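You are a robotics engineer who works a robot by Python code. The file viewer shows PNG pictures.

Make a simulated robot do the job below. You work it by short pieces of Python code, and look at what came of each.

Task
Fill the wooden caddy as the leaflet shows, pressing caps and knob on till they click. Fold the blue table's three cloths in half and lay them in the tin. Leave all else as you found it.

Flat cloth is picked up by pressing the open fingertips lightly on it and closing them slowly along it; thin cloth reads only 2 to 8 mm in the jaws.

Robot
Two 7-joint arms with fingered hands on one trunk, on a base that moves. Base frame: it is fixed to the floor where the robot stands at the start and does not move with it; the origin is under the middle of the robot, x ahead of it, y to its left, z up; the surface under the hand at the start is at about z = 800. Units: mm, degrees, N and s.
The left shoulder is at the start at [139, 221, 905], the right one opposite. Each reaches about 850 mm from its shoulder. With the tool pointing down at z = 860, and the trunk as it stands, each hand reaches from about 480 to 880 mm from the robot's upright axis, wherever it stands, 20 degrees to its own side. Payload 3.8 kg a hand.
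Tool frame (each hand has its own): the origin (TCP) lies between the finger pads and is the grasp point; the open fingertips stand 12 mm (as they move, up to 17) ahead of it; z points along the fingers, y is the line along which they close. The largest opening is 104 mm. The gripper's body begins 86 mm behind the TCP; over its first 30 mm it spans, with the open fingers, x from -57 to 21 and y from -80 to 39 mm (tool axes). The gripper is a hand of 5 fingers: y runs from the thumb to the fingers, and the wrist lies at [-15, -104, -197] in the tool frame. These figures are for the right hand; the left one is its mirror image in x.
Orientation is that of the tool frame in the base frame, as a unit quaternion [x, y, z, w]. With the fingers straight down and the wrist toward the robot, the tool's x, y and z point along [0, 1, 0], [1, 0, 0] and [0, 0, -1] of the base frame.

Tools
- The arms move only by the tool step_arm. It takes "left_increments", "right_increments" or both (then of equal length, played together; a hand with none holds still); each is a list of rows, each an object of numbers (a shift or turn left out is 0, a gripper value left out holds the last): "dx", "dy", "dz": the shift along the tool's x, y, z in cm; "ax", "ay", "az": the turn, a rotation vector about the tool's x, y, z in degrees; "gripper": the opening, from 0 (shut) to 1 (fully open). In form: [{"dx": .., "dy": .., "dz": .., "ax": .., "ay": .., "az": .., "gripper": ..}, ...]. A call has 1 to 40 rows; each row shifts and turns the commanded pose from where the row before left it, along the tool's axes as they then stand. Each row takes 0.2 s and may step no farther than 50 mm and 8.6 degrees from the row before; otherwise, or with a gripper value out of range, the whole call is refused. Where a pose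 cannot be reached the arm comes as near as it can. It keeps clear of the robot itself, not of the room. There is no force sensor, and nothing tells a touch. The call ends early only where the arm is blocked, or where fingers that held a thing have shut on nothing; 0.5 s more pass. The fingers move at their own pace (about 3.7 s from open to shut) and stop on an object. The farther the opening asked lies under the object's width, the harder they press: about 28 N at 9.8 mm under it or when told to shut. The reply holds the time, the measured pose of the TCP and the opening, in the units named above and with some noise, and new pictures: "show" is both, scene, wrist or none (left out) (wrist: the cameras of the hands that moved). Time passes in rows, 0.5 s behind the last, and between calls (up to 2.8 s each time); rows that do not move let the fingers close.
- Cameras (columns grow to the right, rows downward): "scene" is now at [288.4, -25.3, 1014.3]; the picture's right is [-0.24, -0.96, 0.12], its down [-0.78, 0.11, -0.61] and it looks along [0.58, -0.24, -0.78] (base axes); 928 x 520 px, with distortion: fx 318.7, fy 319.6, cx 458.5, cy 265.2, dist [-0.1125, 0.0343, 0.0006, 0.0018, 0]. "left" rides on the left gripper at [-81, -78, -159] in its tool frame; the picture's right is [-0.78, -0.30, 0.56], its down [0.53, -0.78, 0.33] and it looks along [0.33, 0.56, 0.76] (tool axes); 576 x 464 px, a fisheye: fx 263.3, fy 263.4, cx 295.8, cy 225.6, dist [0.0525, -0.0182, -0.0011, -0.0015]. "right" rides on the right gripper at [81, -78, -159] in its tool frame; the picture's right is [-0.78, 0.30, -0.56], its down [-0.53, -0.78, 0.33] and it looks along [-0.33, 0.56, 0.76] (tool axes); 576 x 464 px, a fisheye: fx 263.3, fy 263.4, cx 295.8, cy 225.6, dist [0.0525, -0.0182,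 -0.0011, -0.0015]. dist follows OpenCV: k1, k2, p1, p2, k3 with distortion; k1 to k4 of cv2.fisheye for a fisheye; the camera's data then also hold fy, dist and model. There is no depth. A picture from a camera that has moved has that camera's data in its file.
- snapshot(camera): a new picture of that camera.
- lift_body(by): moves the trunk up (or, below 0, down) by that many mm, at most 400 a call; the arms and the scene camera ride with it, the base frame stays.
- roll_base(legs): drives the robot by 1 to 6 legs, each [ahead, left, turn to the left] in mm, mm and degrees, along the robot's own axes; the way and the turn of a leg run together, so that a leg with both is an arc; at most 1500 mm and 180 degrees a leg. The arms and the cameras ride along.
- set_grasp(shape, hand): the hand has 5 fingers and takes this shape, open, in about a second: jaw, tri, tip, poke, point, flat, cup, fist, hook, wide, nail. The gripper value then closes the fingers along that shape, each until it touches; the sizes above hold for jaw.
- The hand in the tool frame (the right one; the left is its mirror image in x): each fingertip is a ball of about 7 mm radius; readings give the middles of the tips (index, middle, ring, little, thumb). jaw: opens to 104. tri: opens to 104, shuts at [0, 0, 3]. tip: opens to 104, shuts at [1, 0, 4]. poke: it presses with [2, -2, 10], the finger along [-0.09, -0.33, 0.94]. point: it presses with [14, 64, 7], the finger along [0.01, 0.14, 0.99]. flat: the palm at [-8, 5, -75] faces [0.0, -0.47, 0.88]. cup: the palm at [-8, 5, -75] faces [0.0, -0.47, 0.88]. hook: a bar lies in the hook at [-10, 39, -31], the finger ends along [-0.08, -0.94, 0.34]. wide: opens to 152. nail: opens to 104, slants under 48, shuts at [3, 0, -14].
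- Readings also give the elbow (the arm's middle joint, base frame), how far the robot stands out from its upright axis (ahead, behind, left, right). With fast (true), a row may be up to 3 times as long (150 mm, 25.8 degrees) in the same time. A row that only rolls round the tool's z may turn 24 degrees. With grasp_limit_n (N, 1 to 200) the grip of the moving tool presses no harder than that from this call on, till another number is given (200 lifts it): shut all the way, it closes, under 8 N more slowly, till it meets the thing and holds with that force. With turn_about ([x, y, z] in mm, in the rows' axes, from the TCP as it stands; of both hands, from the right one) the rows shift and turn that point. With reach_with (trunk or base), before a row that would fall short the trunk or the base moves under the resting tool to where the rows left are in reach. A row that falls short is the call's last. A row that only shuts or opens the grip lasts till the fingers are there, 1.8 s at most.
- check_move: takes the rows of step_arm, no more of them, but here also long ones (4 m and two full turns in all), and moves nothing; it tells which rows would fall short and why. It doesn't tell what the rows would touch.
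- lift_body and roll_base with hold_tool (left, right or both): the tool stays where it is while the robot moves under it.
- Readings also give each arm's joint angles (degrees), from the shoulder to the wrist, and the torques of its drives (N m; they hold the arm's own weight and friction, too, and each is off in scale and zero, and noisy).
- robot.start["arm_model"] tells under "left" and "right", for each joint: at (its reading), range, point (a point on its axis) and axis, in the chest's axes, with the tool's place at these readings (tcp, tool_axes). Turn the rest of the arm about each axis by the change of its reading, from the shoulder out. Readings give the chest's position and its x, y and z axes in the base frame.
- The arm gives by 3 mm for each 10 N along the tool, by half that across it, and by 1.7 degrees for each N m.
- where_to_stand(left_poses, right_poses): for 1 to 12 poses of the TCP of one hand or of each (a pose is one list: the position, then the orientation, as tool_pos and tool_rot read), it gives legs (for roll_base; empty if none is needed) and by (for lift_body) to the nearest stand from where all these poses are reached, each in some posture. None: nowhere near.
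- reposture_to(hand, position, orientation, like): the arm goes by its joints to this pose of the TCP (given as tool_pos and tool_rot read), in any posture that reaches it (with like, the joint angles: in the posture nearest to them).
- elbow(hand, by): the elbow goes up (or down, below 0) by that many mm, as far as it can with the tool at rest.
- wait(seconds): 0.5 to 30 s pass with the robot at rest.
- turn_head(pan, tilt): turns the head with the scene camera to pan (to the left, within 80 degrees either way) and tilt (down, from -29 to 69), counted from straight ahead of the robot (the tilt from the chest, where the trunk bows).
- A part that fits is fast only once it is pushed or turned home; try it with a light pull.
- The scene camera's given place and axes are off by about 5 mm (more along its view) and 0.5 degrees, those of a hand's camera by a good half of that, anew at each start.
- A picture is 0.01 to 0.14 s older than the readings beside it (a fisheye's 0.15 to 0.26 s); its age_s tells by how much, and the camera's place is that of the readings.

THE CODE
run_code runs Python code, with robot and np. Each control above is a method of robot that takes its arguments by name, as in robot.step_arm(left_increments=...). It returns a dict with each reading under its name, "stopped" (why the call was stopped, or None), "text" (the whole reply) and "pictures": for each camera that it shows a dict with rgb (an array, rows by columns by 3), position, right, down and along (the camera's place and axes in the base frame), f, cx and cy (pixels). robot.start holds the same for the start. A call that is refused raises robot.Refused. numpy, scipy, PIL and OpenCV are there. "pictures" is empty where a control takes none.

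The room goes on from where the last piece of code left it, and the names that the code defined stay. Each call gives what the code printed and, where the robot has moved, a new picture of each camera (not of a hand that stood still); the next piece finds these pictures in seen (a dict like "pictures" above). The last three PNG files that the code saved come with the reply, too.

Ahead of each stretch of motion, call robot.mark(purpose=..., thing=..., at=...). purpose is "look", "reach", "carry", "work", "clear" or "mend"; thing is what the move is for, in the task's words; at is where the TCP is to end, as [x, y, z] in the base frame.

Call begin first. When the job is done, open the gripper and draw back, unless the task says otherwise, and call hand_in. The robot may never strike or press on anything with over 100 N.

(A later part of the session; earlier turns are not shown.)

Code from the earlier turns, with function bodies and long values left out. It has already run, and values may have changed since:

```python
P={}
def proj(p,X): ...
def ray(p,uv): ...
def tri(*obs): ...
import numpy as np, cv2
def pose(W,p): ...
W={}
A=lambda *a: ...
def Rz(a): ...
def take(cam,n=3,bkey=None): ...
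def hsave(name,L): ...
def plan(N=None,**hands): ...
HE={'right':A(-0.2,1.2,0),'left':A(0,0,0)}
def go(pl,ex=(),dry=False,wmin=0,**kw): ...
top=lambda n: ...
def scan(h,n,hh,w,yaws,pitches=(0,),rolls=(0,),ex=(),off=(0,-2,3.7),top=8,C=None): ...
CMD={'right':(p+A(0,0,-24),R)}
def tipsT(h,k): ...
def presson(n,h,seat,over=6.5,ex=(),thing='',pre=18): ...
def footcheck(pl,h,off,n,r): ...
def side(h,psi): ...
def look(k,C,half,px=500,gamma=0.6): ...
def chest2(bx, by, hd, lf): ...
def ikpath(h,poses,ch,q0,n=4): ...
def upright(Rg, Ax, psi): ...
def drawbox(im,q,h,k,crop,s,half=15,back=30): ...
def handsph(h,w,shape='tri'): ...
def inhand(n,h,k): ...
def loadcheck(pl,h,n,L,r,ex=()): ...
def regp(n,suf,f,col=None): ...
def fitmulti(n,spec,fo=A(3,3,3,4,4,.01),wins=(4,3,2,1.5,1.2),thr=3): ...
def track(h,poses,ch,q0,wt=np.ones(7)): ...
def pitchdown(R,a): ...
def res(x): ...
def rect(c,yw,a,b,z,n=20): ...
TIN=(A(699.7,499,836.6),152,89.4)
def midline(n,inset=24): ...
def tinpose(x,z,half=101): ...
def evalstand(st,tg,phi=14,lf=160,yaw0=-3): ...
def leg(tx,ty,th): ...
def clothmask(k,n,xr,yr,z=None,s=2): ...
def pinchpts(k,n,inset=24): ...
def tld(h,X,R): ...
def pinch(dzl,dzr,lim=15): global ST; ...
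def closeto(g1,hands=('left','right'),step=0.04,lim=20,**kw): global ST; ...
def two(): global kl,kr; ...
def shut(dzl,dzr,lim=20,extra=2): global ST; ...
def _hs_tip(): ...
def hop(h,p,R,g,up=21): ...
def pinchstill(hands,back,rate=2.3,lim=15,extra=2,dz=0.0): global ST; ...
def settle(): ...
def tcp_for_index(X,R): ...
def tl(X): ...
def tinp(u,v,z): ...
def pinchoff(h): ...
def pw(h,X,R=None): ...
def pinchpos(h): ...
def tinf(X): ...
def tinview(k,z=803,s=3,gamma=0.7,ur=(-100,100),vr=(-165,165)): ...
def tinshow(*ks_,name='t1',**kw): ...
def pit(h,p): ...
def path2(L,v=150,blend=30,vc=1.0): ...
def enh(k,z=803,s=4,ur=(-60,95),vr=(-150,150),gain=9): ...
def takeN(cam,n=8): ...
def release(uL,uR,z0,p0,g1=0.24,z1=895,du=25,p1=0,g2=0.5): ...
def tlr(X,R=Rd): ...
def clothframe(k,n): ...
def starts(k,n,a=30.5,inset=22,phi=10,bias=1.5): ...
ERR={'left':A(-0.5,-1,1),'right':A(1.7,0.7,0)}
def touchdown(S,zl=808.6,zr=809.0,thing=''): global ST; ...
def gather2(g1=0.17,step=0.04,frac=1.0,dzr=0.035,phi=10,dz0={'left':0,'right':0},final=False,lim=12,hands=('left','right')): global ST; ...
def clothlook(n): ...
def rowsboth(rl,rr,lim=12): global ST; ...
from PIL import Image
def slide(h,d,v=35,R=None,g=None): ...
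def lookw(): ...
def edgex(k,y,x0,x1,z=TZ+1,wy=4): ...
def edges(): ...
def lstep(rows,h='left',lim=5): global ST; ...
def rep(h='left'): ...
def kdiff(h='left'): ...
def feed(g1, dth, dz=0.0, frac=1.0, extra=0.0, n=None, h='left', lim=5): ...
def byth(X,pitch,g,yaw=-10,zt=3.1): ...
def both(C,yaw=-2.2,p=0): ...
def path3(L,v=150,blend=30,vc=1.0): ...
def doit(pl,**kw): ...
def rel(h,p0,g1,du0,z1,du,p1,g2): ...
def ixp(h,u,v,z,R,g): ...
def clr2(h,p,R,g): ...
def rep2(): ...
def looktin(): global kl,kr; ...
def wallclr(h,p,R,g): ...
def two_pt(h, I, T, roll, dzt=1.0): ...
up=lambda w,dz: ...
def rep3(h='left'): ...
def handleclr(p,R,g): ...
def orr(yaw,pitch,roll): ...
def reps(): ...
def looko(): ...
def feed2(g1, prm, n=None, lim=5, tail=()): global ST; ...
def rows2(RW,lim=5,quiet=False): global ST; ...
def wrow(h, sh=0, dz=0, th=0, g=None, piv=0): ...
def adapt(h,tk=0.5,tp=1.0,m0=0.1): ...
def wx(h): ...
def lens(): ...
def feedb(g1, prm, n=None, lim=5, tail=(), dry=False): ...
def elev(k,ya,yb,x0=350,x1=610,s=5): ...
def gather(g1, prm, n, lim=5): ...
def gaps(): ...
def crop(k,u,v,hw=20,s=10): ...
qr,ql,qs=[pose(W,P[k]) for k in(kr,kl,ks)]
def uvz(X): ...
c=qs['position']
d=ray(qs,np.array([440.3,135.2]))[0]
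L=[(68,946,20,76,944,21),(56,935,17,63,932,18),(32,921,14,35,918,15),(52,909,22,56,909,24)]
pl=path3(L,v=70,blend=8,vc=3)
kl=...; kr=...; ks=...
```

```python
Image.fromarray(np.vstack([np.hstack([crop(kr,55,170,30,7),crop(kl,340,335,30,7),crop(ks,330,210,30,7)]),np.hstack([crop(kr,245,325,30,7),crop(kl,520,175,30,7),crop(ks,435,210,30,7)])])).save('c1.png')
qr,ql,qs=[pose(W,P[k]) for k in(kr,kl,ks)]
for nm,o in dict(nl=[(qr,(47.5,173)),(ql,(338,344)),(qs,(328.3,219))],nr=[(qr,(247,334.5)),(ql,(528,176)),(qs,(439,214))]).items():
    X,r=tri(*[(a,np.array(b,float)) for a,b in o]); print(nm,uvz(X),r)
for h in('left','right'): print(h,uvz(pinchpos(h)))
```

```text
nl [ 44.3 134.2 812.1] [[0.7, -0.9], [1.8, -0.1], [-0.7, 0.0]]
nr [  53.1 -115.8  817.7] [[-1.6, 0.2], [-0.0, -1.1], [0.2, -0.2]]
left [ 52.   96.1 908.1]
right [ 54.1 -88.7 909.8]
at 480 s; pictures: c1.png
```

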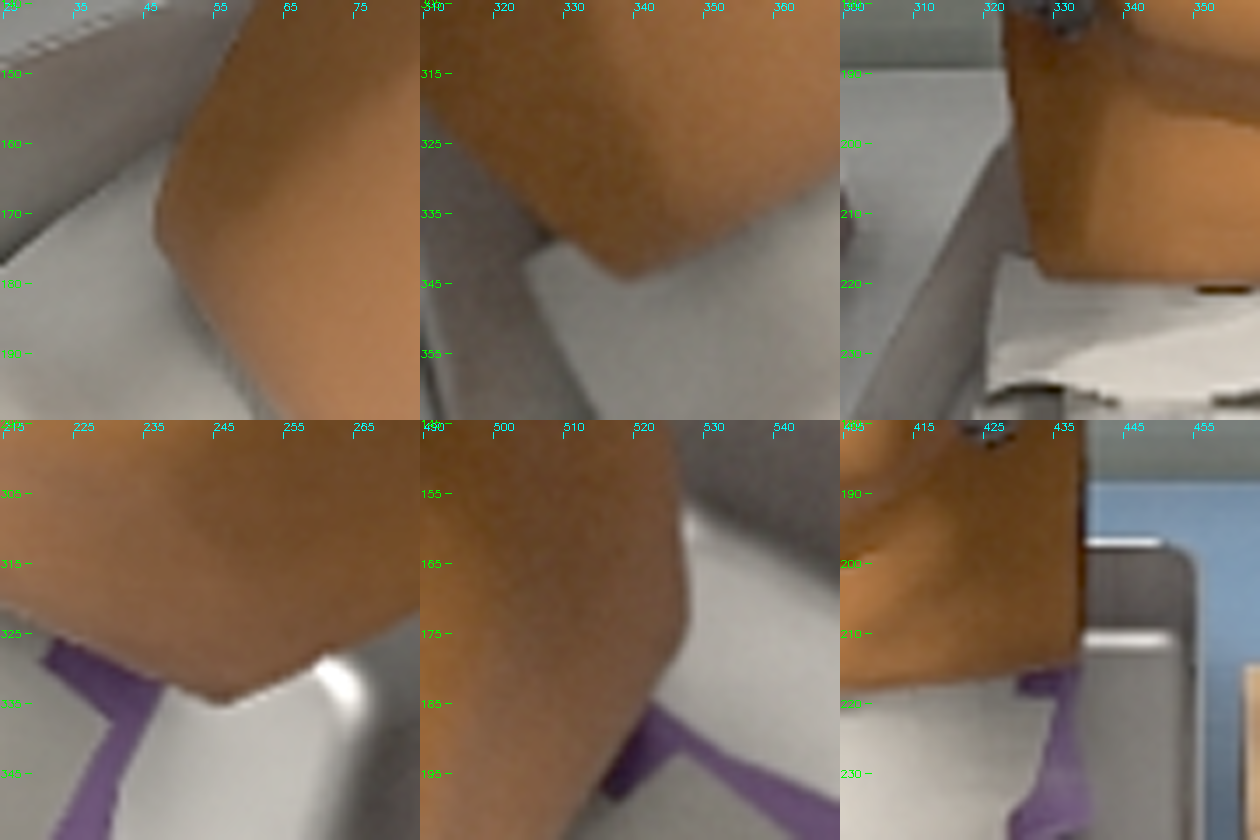

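```python
L=[(63,911,24,68,911,24),(60,902,24,64,902,24),(37,889,23,39,889,23),(17,868,21,18,867,21),(1,850,18,1,847,18),(-9,841,15,-10,835,15)]
pl=path3(L,v=70,blend=6,vc=3)
for h in pl: print(h,wallclr(h,*pl[h][1][-1]),wallclr(h,pl[h][1][-1][0],pl[h][1][-1][1],0.3))
if go(pl,ex=('table',),dry=True):
    robot.mark(purpose='carry',thing='orange cloth',at=[694,596,845])
    doit(pl); gaps(); settle()
    kr=take('right'); kl=take('left'); ks=take('scene')
    W['e_'+kr]=W['e_R273'].copy(); W['e_'+kl]=W['e_L274'].copy(); W['e_'+ks]=W['e_S267'].copy()
    hsave('h1',[cv2.resize((255*(P[k]['rgb']/255.)**0.7).astype(np.uint8),None,fx=1.6,fy=1.6,interpolation=cv2.INTER_CUBIC) for k in(kr,kl)])
    hsave('h2',[cv2.resize((255*(P[ks]['rgb'][140:290,280:480]/255.)**0.7).astype(np.uint8),None,fx=5,fy=5,interpolation=cv2.INTER_CUBIC)])
    tinshow(kr,kl,z=808)
```

```text
left {} {}
right {} {}
  left 11 rows; near: {'tin': (15.6, 'thumb', 10)}
  right 11 rows; near: {'tin': (15.0, 'thumb', 10)}
  hand-hand (62, 10)
  left 11 rows; near: {'tin': (15.6, 'thumb', 10)}
  right 11 rows; near: {'tin': (15.0, 'thumb', 10)}
  hand-hand (62, 10)
  left miss [-0.17  0.87 -0.95] [0.08 0.18 0.11]
  right miss [-1.58  0.78  0.04] [-0.11 -0.1   0.15]
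  left [691.6 600.1 845.3] w 0.0 q [79.4, 55.8, -77.3, 92.9, 42.5, -43.6, 44.6] elb [270.0, 813.9, 1043.2]
  right [680.9 409.  837.4] w 3.5 q [89.5, 11.9, -92.0, 75.2, 30.5, -60.1, 71.1] elb [352.0, 111.2, 1046.9]
  t 482.8 stopped None chest [36.8, 376.2, 1112.8]
left gap 14.7 w 0.0 [-1.8  7.6  5.1] [-0.2 -7.   4.2]
right gap 13.1 w 3.5 [4.1 3.8 3.3] [-1.6 -8.   2.4]
at 485 s; pictures: scene, right, left, h1.png, h2.png, t1.png
```

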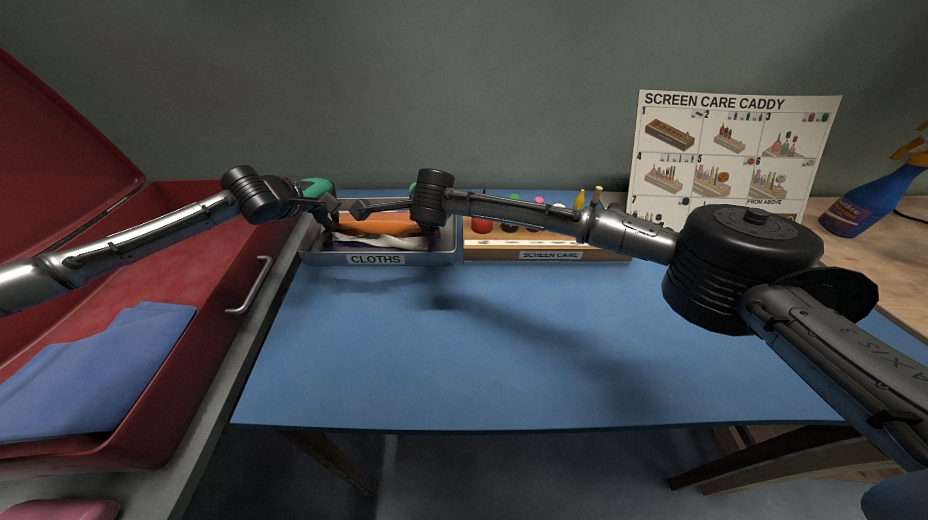

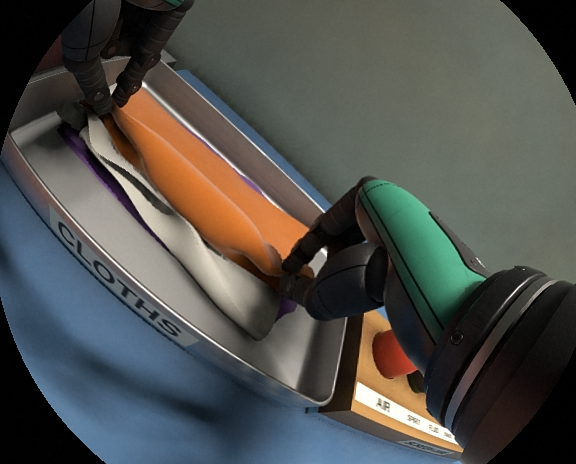

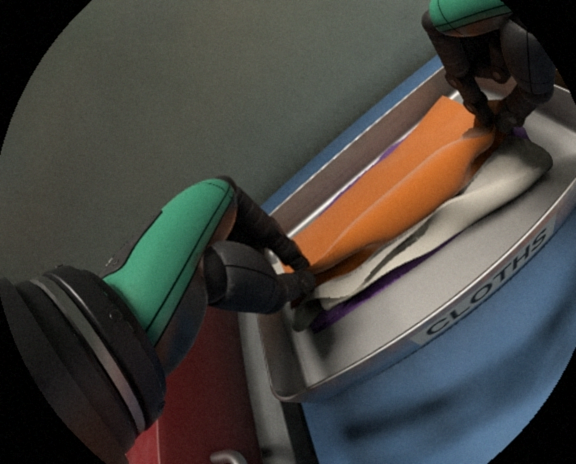

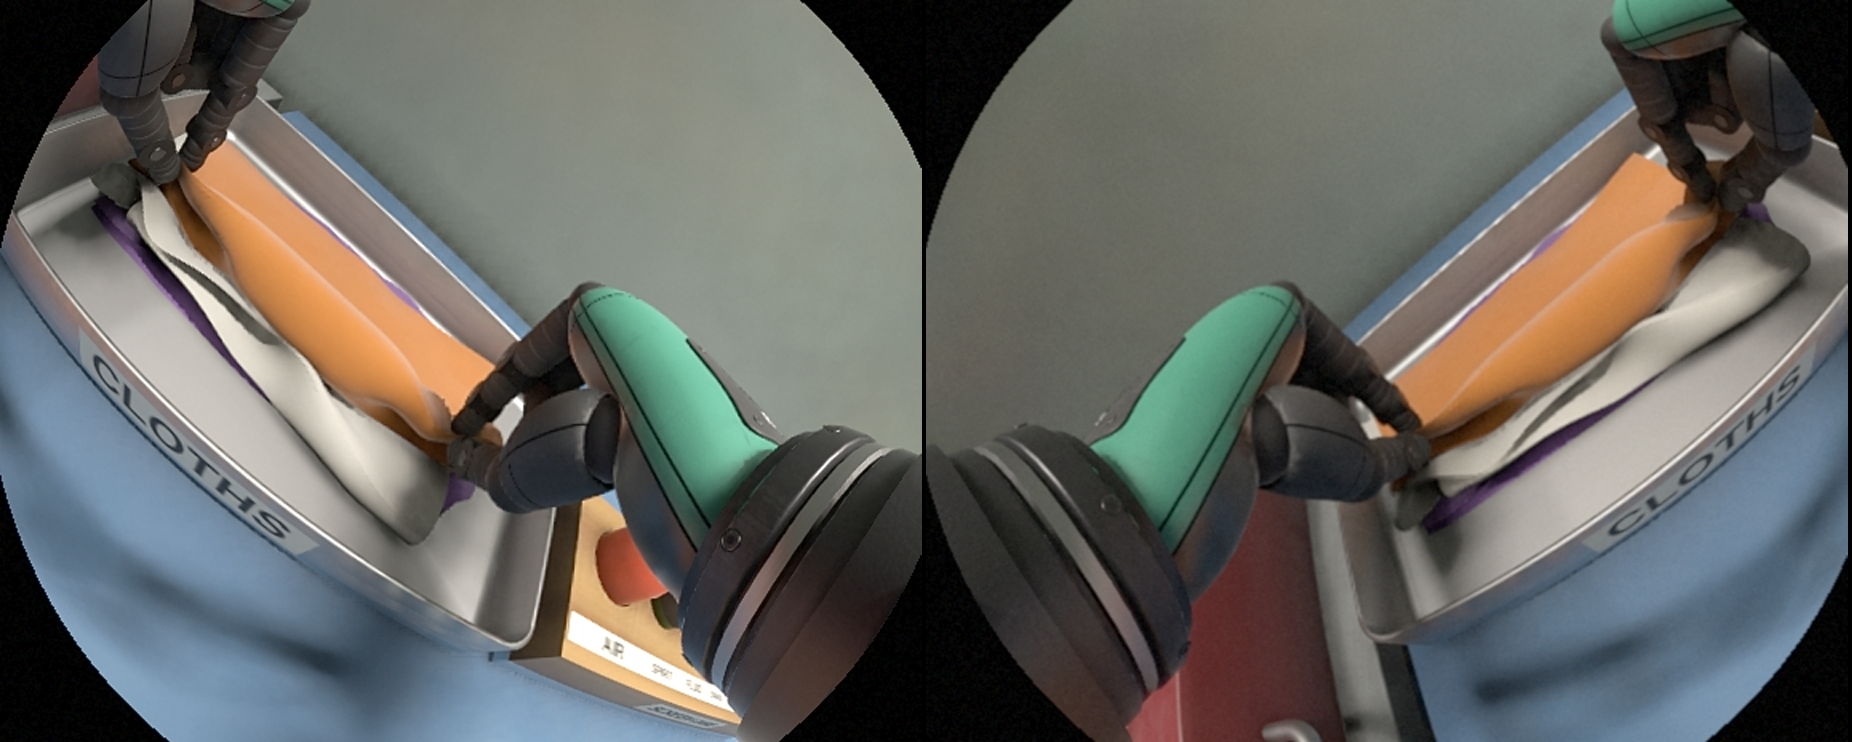

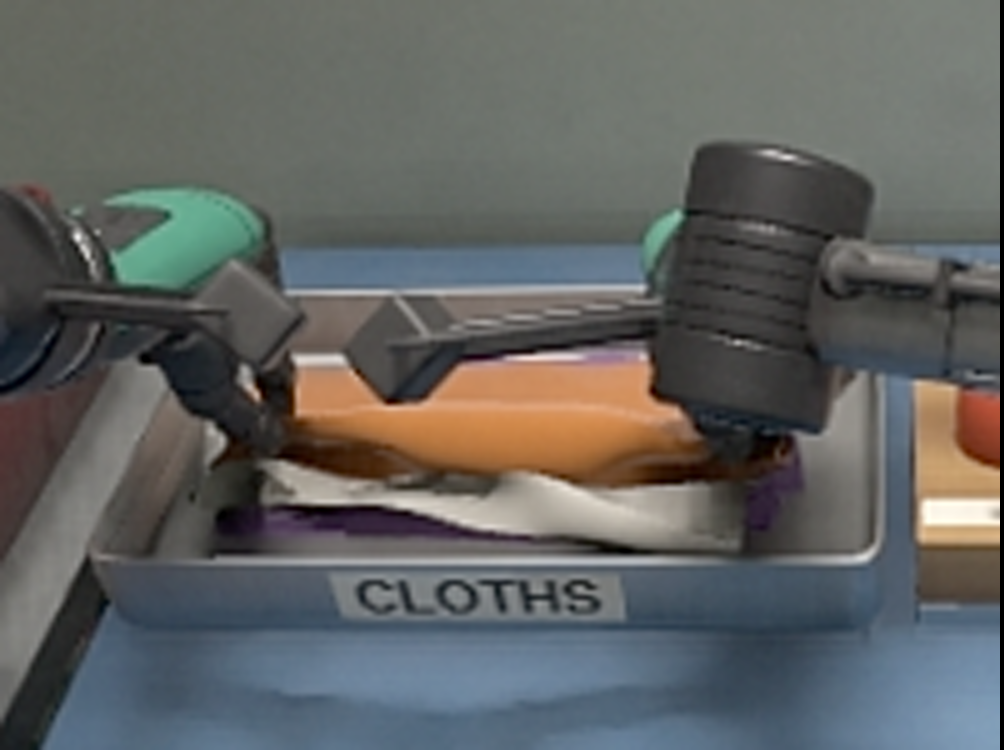

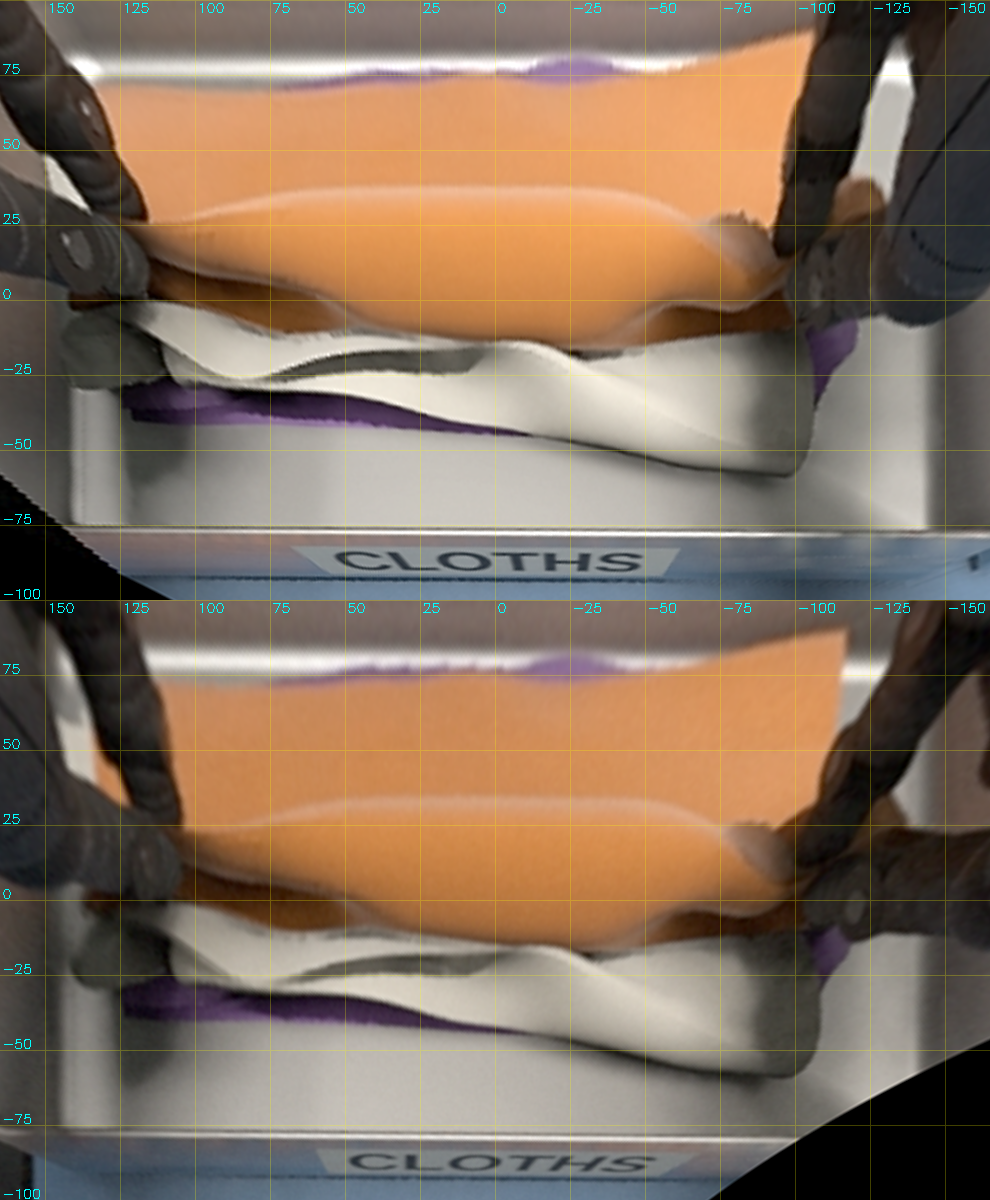

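```python
def avg(cam,n=6):
    ims=[robot.snapshot(camera=cam)['pictures'][cam]['rgb'].astype(np.float32) for _ in range(n)]
    return np.mean(ims,0)
AR,AL=avg('right'),avg('left')
def enh(im,box,s=5,lo=2,hi=98):
    x0,y0,x1,y1=box; c=im[y0:y1,x0:x1]; c=cv2.resize(c,None,fx=s,fy=s,interpolation=cv2.INTER_CUBIC)
    g=c.mean(2); b=cv2.GaussianBlur(g,(0,0),s*4); o=c*((g/b)**2.5)[...,None]/(b[...,None]/150)**0.7
    return np.clip(o,0,255).astype(np.uint8)
hsave('z1',[enh(AR,(70,70,330,310),5)]); hsave('z2',[enh(AL,(270,80,520,300),5)])
```

```text
code224:7: RuntimeWarning: invalid value encountered in power
  g=c.mean(2); b=cv2.GaussianBlur(g,(0,0),s*4); o=c*((g/b)**2.5)[...,None]/(b[...,None]/150)**0.7
code224:8: RuntimeWarning: invalid value encountered in cast
  return np.clip(o,0,255).astype(np.uint8)
at 490 s; pictures: z1.png, z2.png
```

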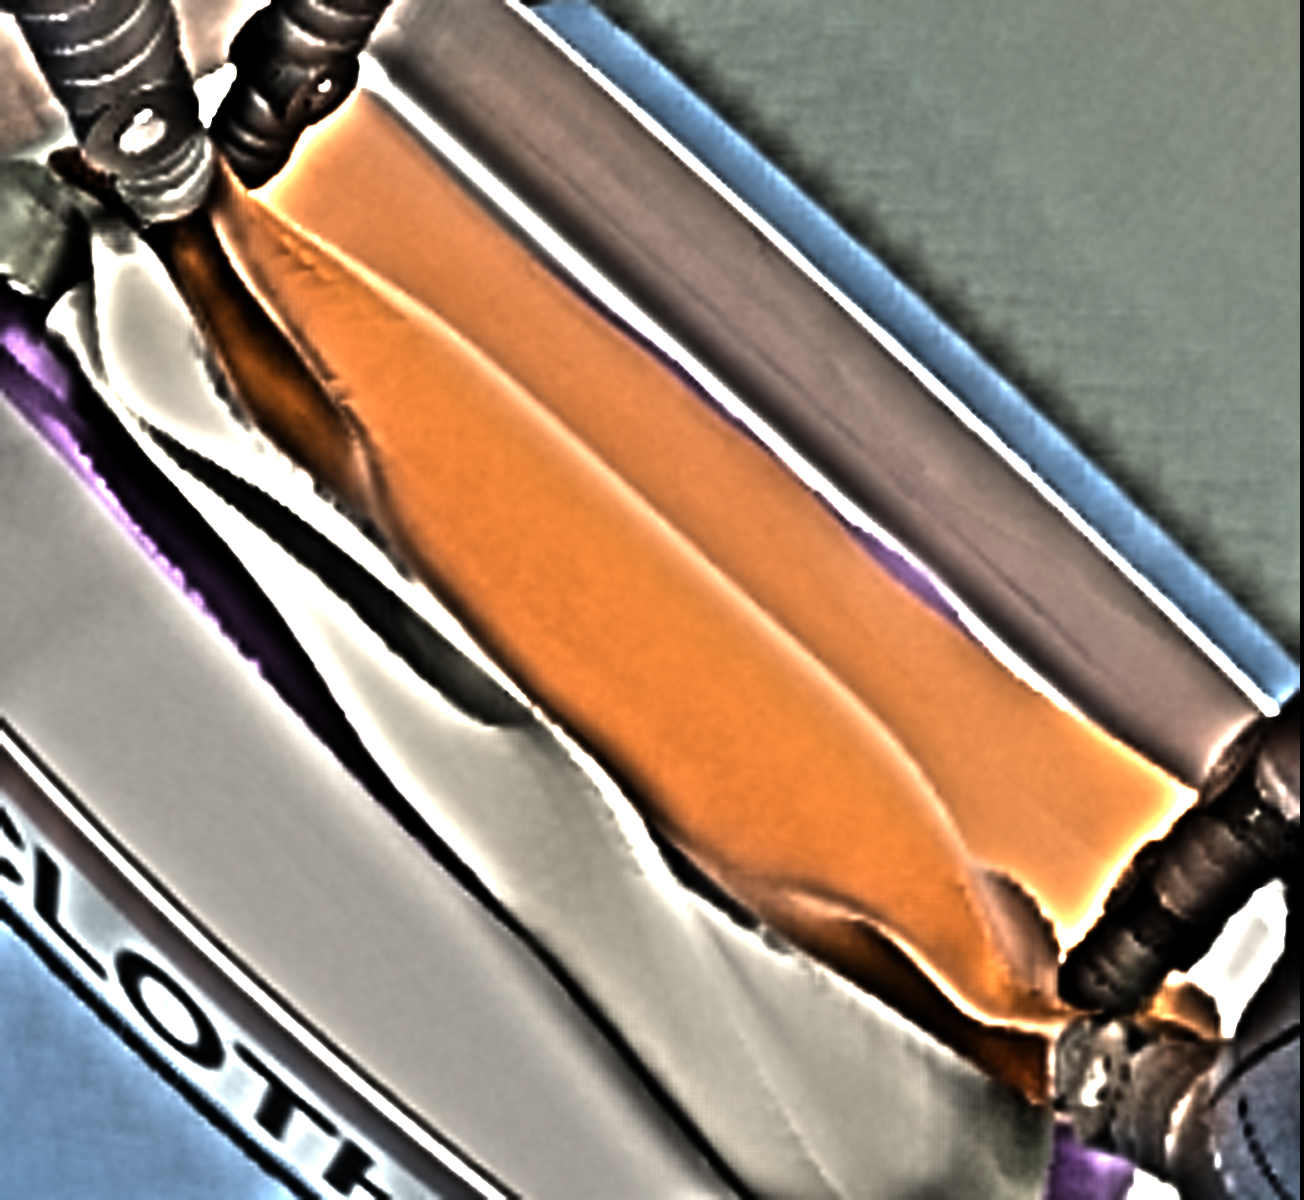

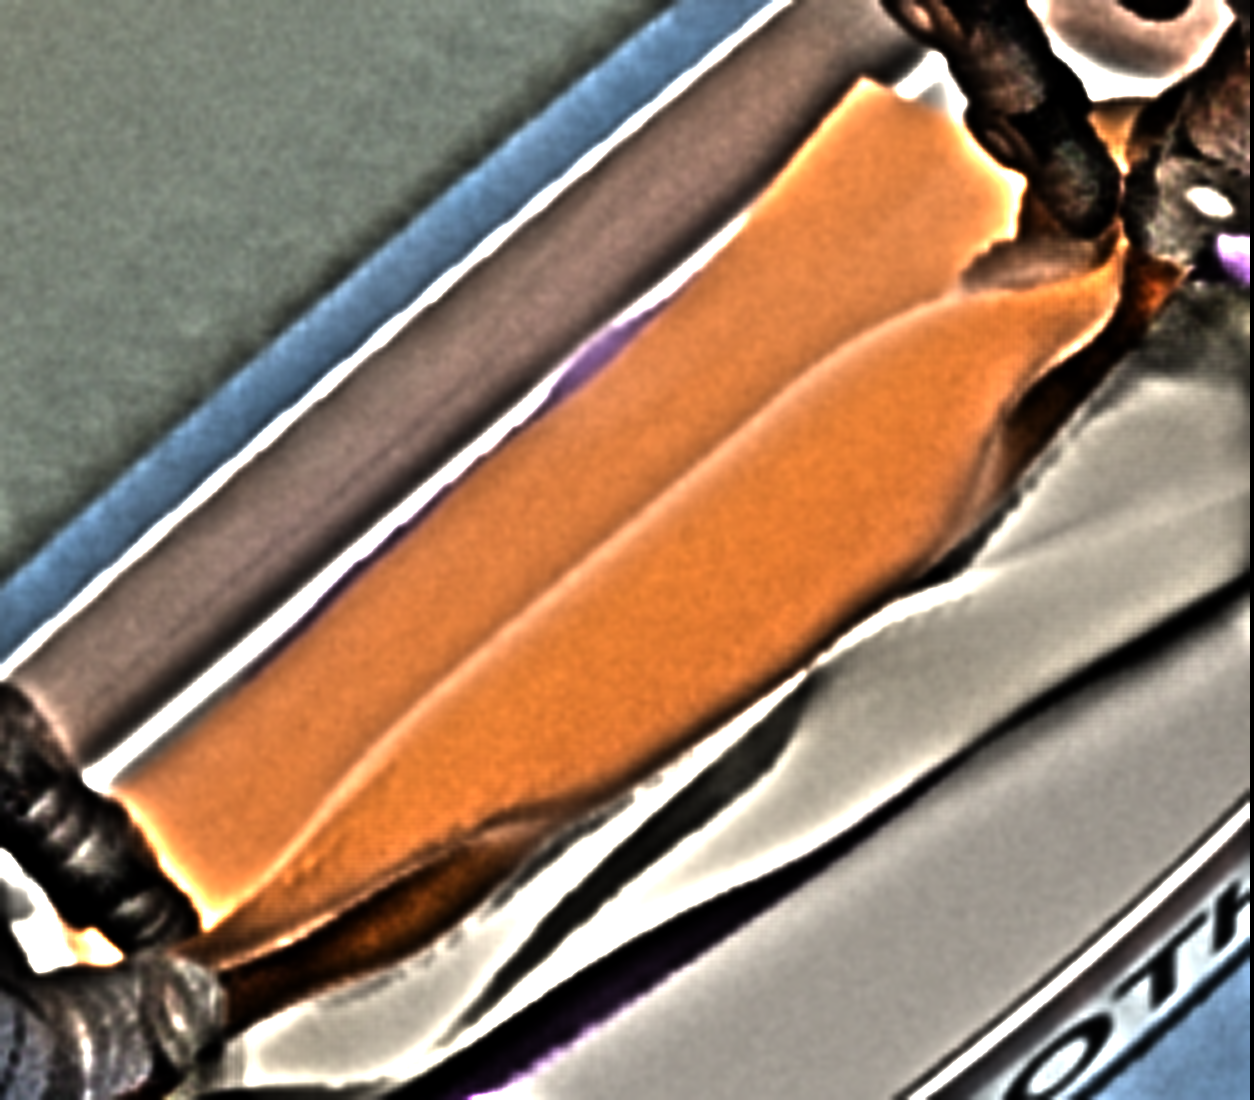

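```python
rep3('left'); rep3('right')
def relsweep(h,v,zs,us,gs,ps,fin):
    w=[ixp(h,u,v,z,pit(h,p),g) for u,z,g,p in zip(us,zs,gs,ps)]
    return dict(wps=w+[fin],v=[22,40,50,110],blend=[1,3,8],start=CMD[h])
finL=(pw('left',tinp(-45,104,945),pit('left',14)),pit('left',14),0.4); finR=(pw('right',tinp(-45,-98,945),pit('right',14)),pit('right',14),0.4)
pl=plan(left=relsweep('left',94,(42,38,50),(-5,-32,-42),(0.18,0.18,0.2),(11,2,2),finL),right=relsweep('right',-89,(34,27,44),(-6,-34,-42),(0.18,0.18,0.2),(11,0,0),finR))
print(go(pl,ex=('table',),dry=True))
for h in pl:
    for p,R,g in pl[h][1]:
        I=uvz(p+ERR[h]+R@(A(*HE[h])+A(0,7.3+51*g,4.1))); T=uvz(p+ERR[h]+R@(A(*HE[h])+A(0,-8-51*g,3)))
        print(h,round(g,2),I,T,wallclr(h,p,R,g))
```

```text
left [array([-2.2, 94.6, 42.2]), array([-16.2,  98.1,  39.4])] miss [-0.17  0.87 -0.95] w 0.0 [-1.8  7.6  5.1] [-0.2 -7.   4.2] [11.89, 4.29, 7.21, 1.27, -0.41, 0.76, -0.02]
right [array([ -7.4, -84.9,  35.6]), array([-18. , -92.4,  33.7])] miss [-1.58  0.78  0.04] w 3.5 [4.1 3.8 3.3] [-1.6 -8.   2.4] [15.2, -0.49, 5.5, 0.55, -0.48, 0.24, 0.03]
  left 16 rows; near: {'tin': (4.9, 'thumb', 8)}
  right 16 rows; near: {'tin': (-1.3, 'thumb', 8)}
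  hand-hand (15, 8)
True
left 0.01 [ -2.5  95.4 843.3] [-18.4  97.6 840.2] {}
left 0.04 [ -2.9  95.2 843. ] [-21.9  97.8 839.4] {}
left 0.09 [ -3.7  94.7 842.5] [-27.7  98.1 838.1] {}
left 0.15 [ -4.5  94.3 841.7] [-34.   98.4 836.7] {}
left 0.18 [ -7.9  94.  840.8] [-40.9  98.6 836.1] {}
left 0.18 [-15.5  94.  839.7] [-48.7  98.6 836.4] {'front': (19.5, 'thumb')}
left 0.18 [-23.   94.  838.6] [-56.4  98.6 836.8] {'front': (15.1, 'thumb')}
left 0.18 [-30.6  94.  837.6] [-64.   98.6 837.3] {'front': (10.4, 'thumb')}
left 0.19 [-36.9  94.  843.2] [-71.3  98.7 843.1] {'front': (8.5, 'thumb')}
left 0.21 [-40.6  94.3 853. ] [-76.7  99.3 852.6] {'front': (11.2, 'thumb')}
left 0.25 [-36.1  95.8 874.1] [-76.4 101.3 871.7] {}
left 0.29 [-31.2  97.3 895.2] [-75.5 103.4 890.6] {}
left 0.33 [-26.4  98.8 916.6] [-74.6 105.5 909.3] {}
left 0.37 [-22.1 100.2 936.1] [-73.7 107.4 926.2] {}
left 0.39 [-19.5 101.  948.1] [-73.1 108.5 936.4] {}
left 0.4 [-18.7 101.3 952.1] [-72.9 108.9 939.8] {}
right 0.01 [ -1.9 -89.1 835.1] [-17.8 -91.7 832. ] {}
right 0.04 [ -2.7 -89.1 834.8] [-21.9 -92.2 831.1] {}
right 0.1 [ -4.  -89.1 834.3] [-28.4 -92.9 829.8] {}
right 0.15 [ -5.3 -89.  833.6] [-35.4 -93.8 828.6] {}
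right 0.18 [-10.  -89.  832.3] [-43.  -94.2 827.9] {'front': (18.9, 'thumb')}
right 0.18 [-17.7 -89.  830.3] [-50.9 -94.2 827.7] {'front': (13.3, 'thumb')}
right 0.18 [-25.6 -89.  828.3] [-58.8 -94.2 827.5] {'front': (7.9, 'thumb')}
right 0.18 [-33.4 -89.  827. ] [-66.7 -94.2 828. ] {'front': (3.2, 'thumb')}
right 0.19 [-38.  -89.  834.8] [-72.3 -94.4 835.9] {'front': (3.9, 'thumb')}
right 0.2 [-40.8 -89.1 844.2] [-76.2 -94.7 845.3] {'front': (5.9, 'thumb')}
right 0.24 [-36.3 -90.2 866.3] [-76.  -96.4 865.3] {}
right 0.29 [-31.  -91.4 888.6] [-74.8 -98.3 885.1] {}
right 0.33 [-25.7 -92.5 911.1] [ -73.5 -100.1  904.7] {}
right 0.37 [-20.9 -93.6 932.3] [ -72.2 -101.8  922.7] {}
right 0.39 [-18.  -94.3 945.4] [ -71.4 -102.9  933.8] {}
right 0.4 [-17.  -94.5 949.9] [ -71.1 -103.2  937.5] {}
at 493 s; pictures: scene
```

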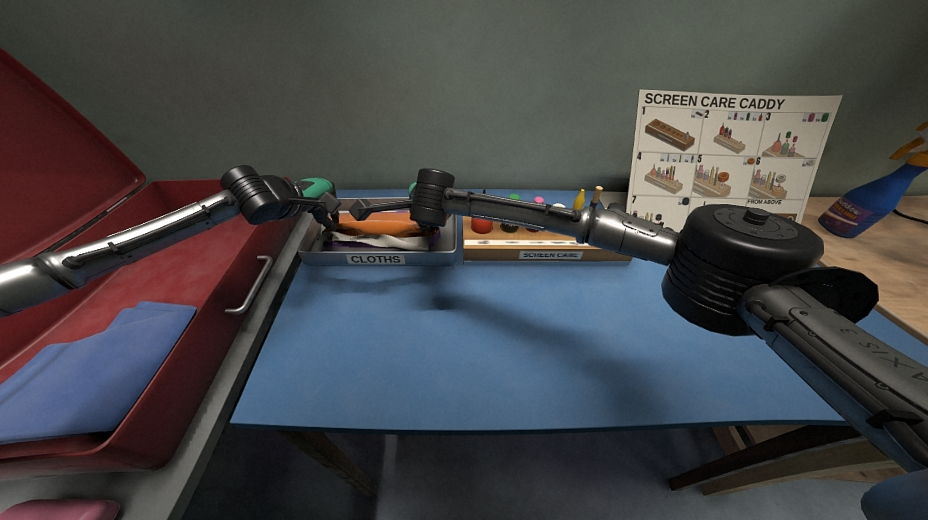

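```python
pl=plan(left=relsweep('left',95,(42,38,54),(-6,-30,-36),(0.16,0.16,0.17),(11,2,2),finL),right=relsweep('right',-89,(34,29,48),(-8,-29,-35),(0.16,0.16,0.17),(11,-1,-1),finR))
print([[wallclr(h,p,R,g) for p,R,g in pl[h][1][5:10]] for h in pl])
if go(pl,ex=('table',),dry=True):
    robot.mark(purpose='clear',thing='orange cloth',at=[658,604,948])
    doit(pl); looktin(); tinshow(kr,kl,z=810)
    ks=take('scene'); W['e_'+ks]=W['e_S267'].copy()
    hsave('h2',[cv2.resize((255*(P[ks]['rgb'][140:290,280:480]/255.)**0.7).astype(np.uint8),None,fx=5,fy=5,interpolation=cv2.INTER_CUBIC)])
```

```text
[[{'front': (18.7, 'thumb')}, {'front': (14.2, 'thumb')}, {'front': (14.4, 'thumb')}, {'front': (17.3, 'thumb')}, {}], [{'front': (15.4, 'thumb')}, {'front': (11.2, 'thumb')}, {'front': (12.0, 'thumb')}, {'front': (15.1, 'thumb')}, {}]]
  left 15 rows; near: {'tin': (8.1, 'thumb', 6)}
  right 15 rows; near: {'tin': (4.4, 'thumb', 7)}
  hand-hand (15, 5)
  left 15 rows; near: {'tin': (8.1, 'thumb', 6)}
  right 15 rows; near: {'tin': (4.4, 'thumb', 7)}
  hand-hand (15, 5)
  left miss [-0.14  0.65 -0.49] [-0.06  0.34  0.43]
  right miss [-1.52  0.08  0.79] [ 0.06 -0.2   0.09]
  left [656.1 609.8 949.8] w 39.9 q [88.7, 63.3, -73.3, 103.7, 55.0, -55.8, 39.4] elb [249.2, 838.0, 1081.0]
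  right [645.7 401.1 948.2] w 41.6 q [98.7, 17.9, -85.9, 88.9, 40.6, -72.2, 67.5] elb [350.9, 81.0, 1095.8]
  t 498.3 stopped None chest [36.9, 376.2, 1112.6]
at 498 s; pictures: scene, right, left, t1.png, h2.png
```

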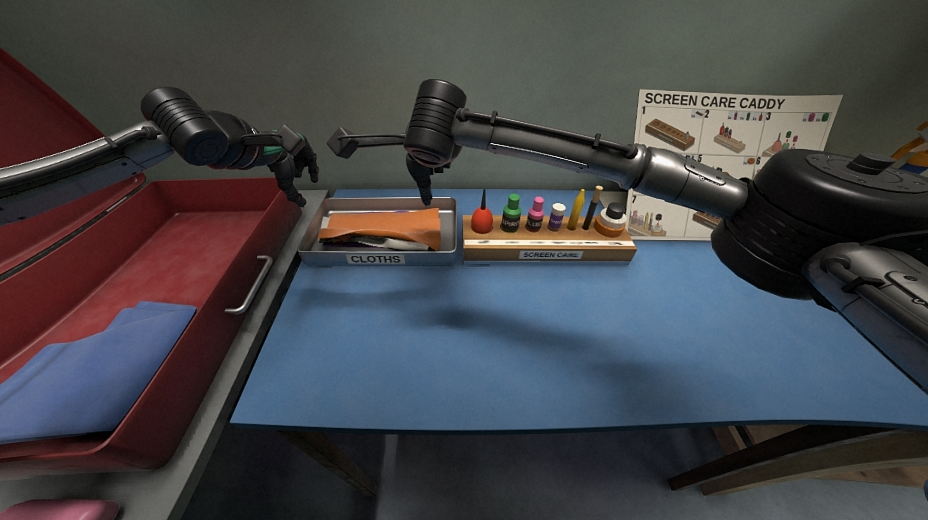

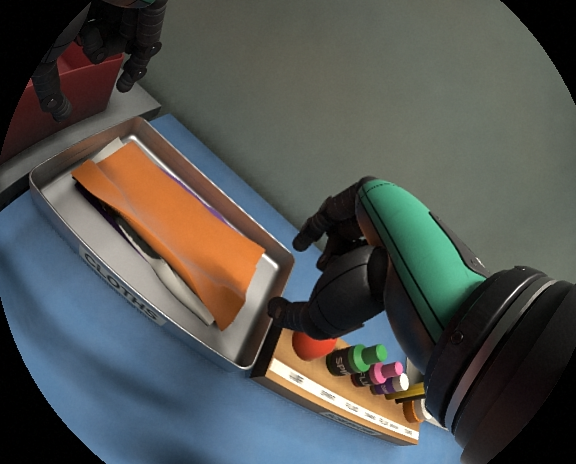

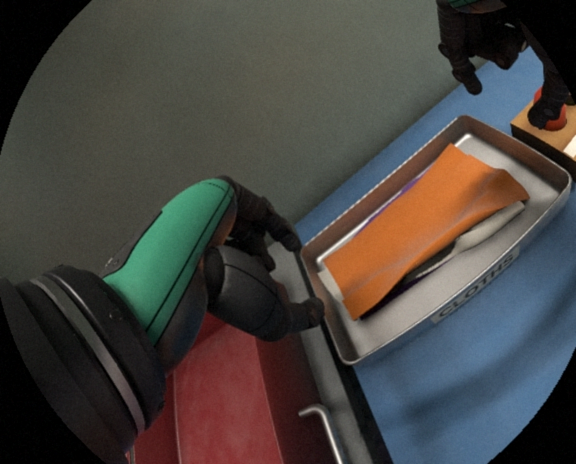

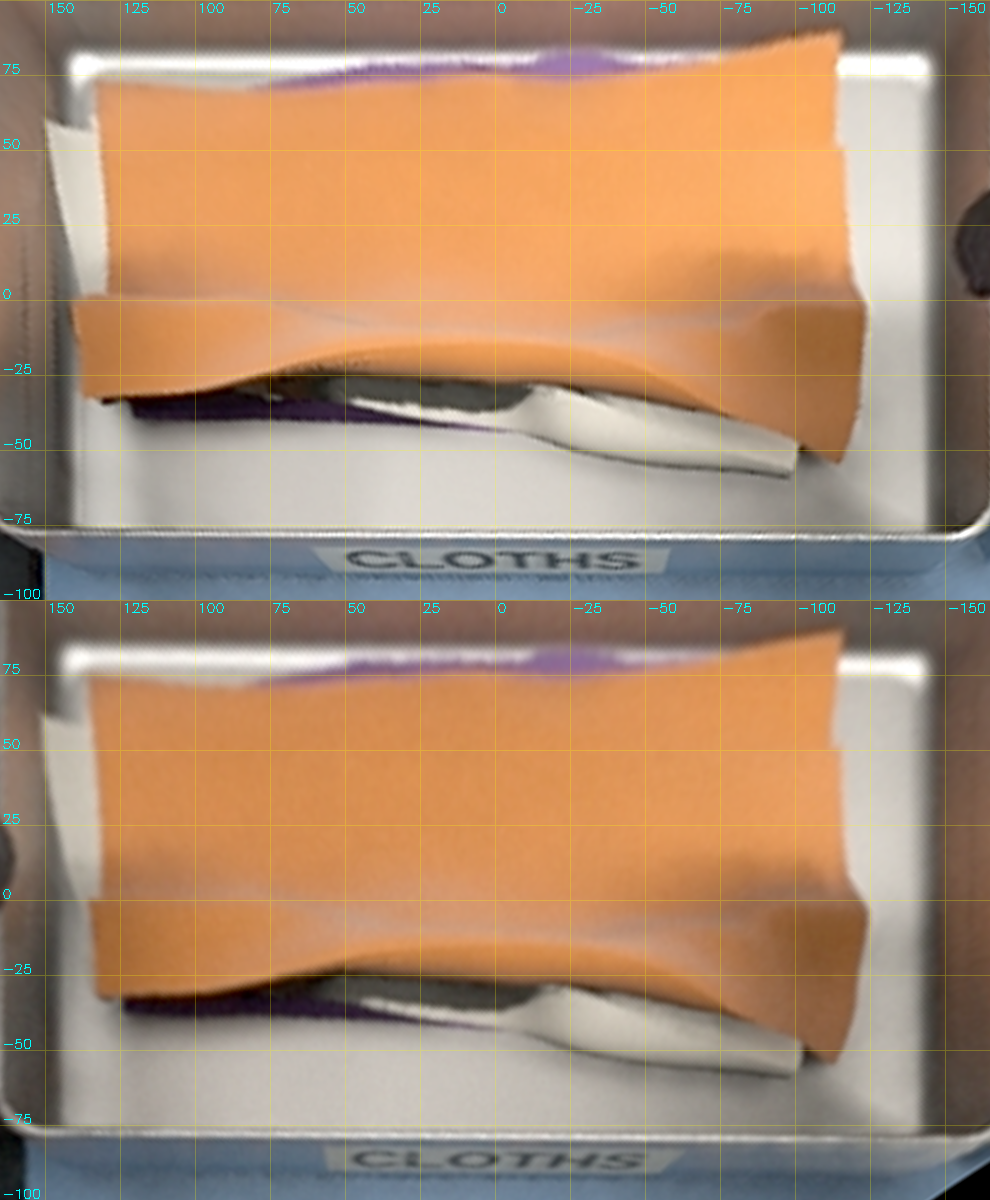

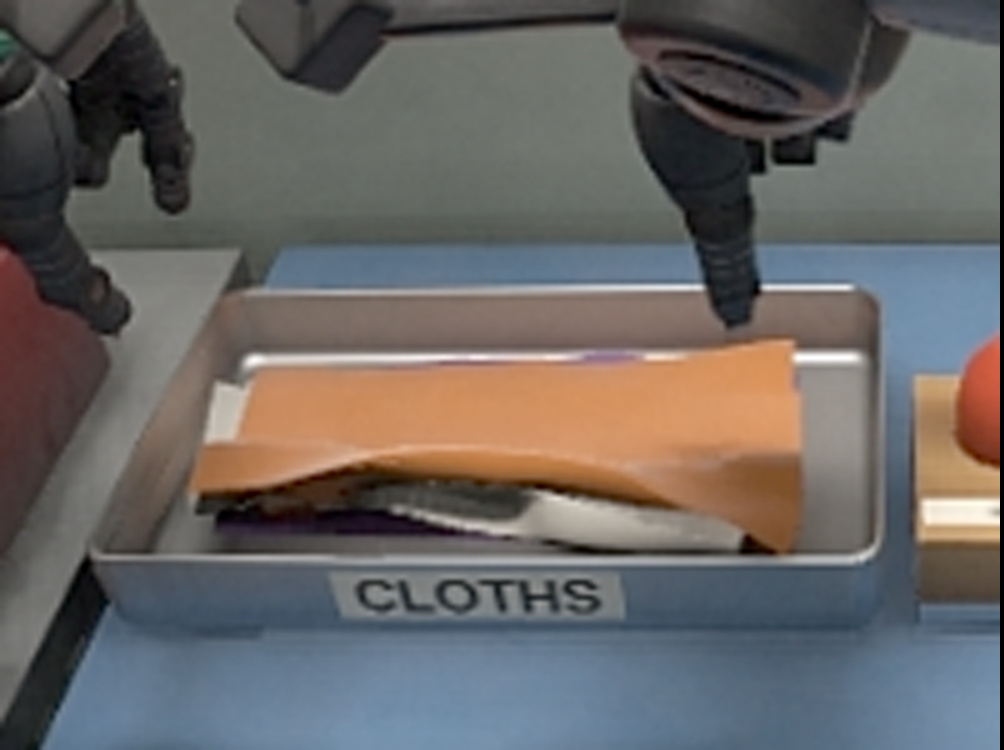

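```python
AR,AL,AS=avg('right',8),avg('left',8),avg('scene',6)
def tv(k,im,z,ur,vr,s=7,gamma=0.8,hp=0):
    q=pose(W,P[k]); H=int((ur[1]-ur[0])*s); Wd=int((vr[1]-vr[0])*s)
    V,U=np.meshgrid(vr[1]-np.arange(Wd)/s,ur[1]-np.arange(H)/s)
    X=np.c_[U.ravel(),V.ravel(),np.zeros(U.size)]@Rz(-2.2).T+A(TIN[0][0],TIN[0][1],z)
    uv=proj(q,X).astype(np.float32); o=cv2.remap(im.astype(np.float32),uv[:,0].reshape(H,Wd),uv[:,1].reshape(H,Wd),cv2.INTER_CUBIC); o=np.clip(o,1,255)
    if hp:
        g=o.mean(2); m=((o[...,0]-o[...,2])/o.sum(2)>0.15).astype(np.float32); m=cv2.erode(m,np.ones((9,9))); b=cv2.GaussianBlur(g*m,(0,0),s*5)/(cv2.GaussianBlur(m,(0,0),s*5)+1e-4)
        o=np.repeat(np.clip(128+hp*128*(g/(b+1)-1),0,255)[...,None],3,2)*m[...,None]+o*(1-m[...,None])
    else: o=255*(o/255)**gamma
    o=np.ascontiguousarray(o.astype(np.uint8))
    for u in range(-100,101,20):
        r=int((ur[1]-u)*s); cv2.line(o,(0,r),(10,r),(255,255,0),1); cv2.putText(o,str(u),(12,r+4),0,0.45,(0,255,255),1)
    for v in range(-160,161,20):
        c=int((vr[1]-v)*s); cv2.line(o,(c,0),(c,10),(255,255,0),1); cv2.putText(o,str(v),(c+2,22),0,0.45,(0,255,255),1)
    return o
hsave('z1',[tv(kr,AR,810,(-65,100),(100,160),6),tv(kl,AL,810,(-65,100),(100,160),6),tv(kr,AR,810,(-65,100),(-140,-80),6),tv(kl,AL,810,(-65,100),(-140,-80),6)])
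Image.fromarray(np.vstack([tv(k,im,810,(-60,100),(-135,155),4,hp=14) for k,im in((kr,AR),(kl,AL))])).save('z2.png')
```

```text
at 498 s; pictures: z1.png, z2.png
```

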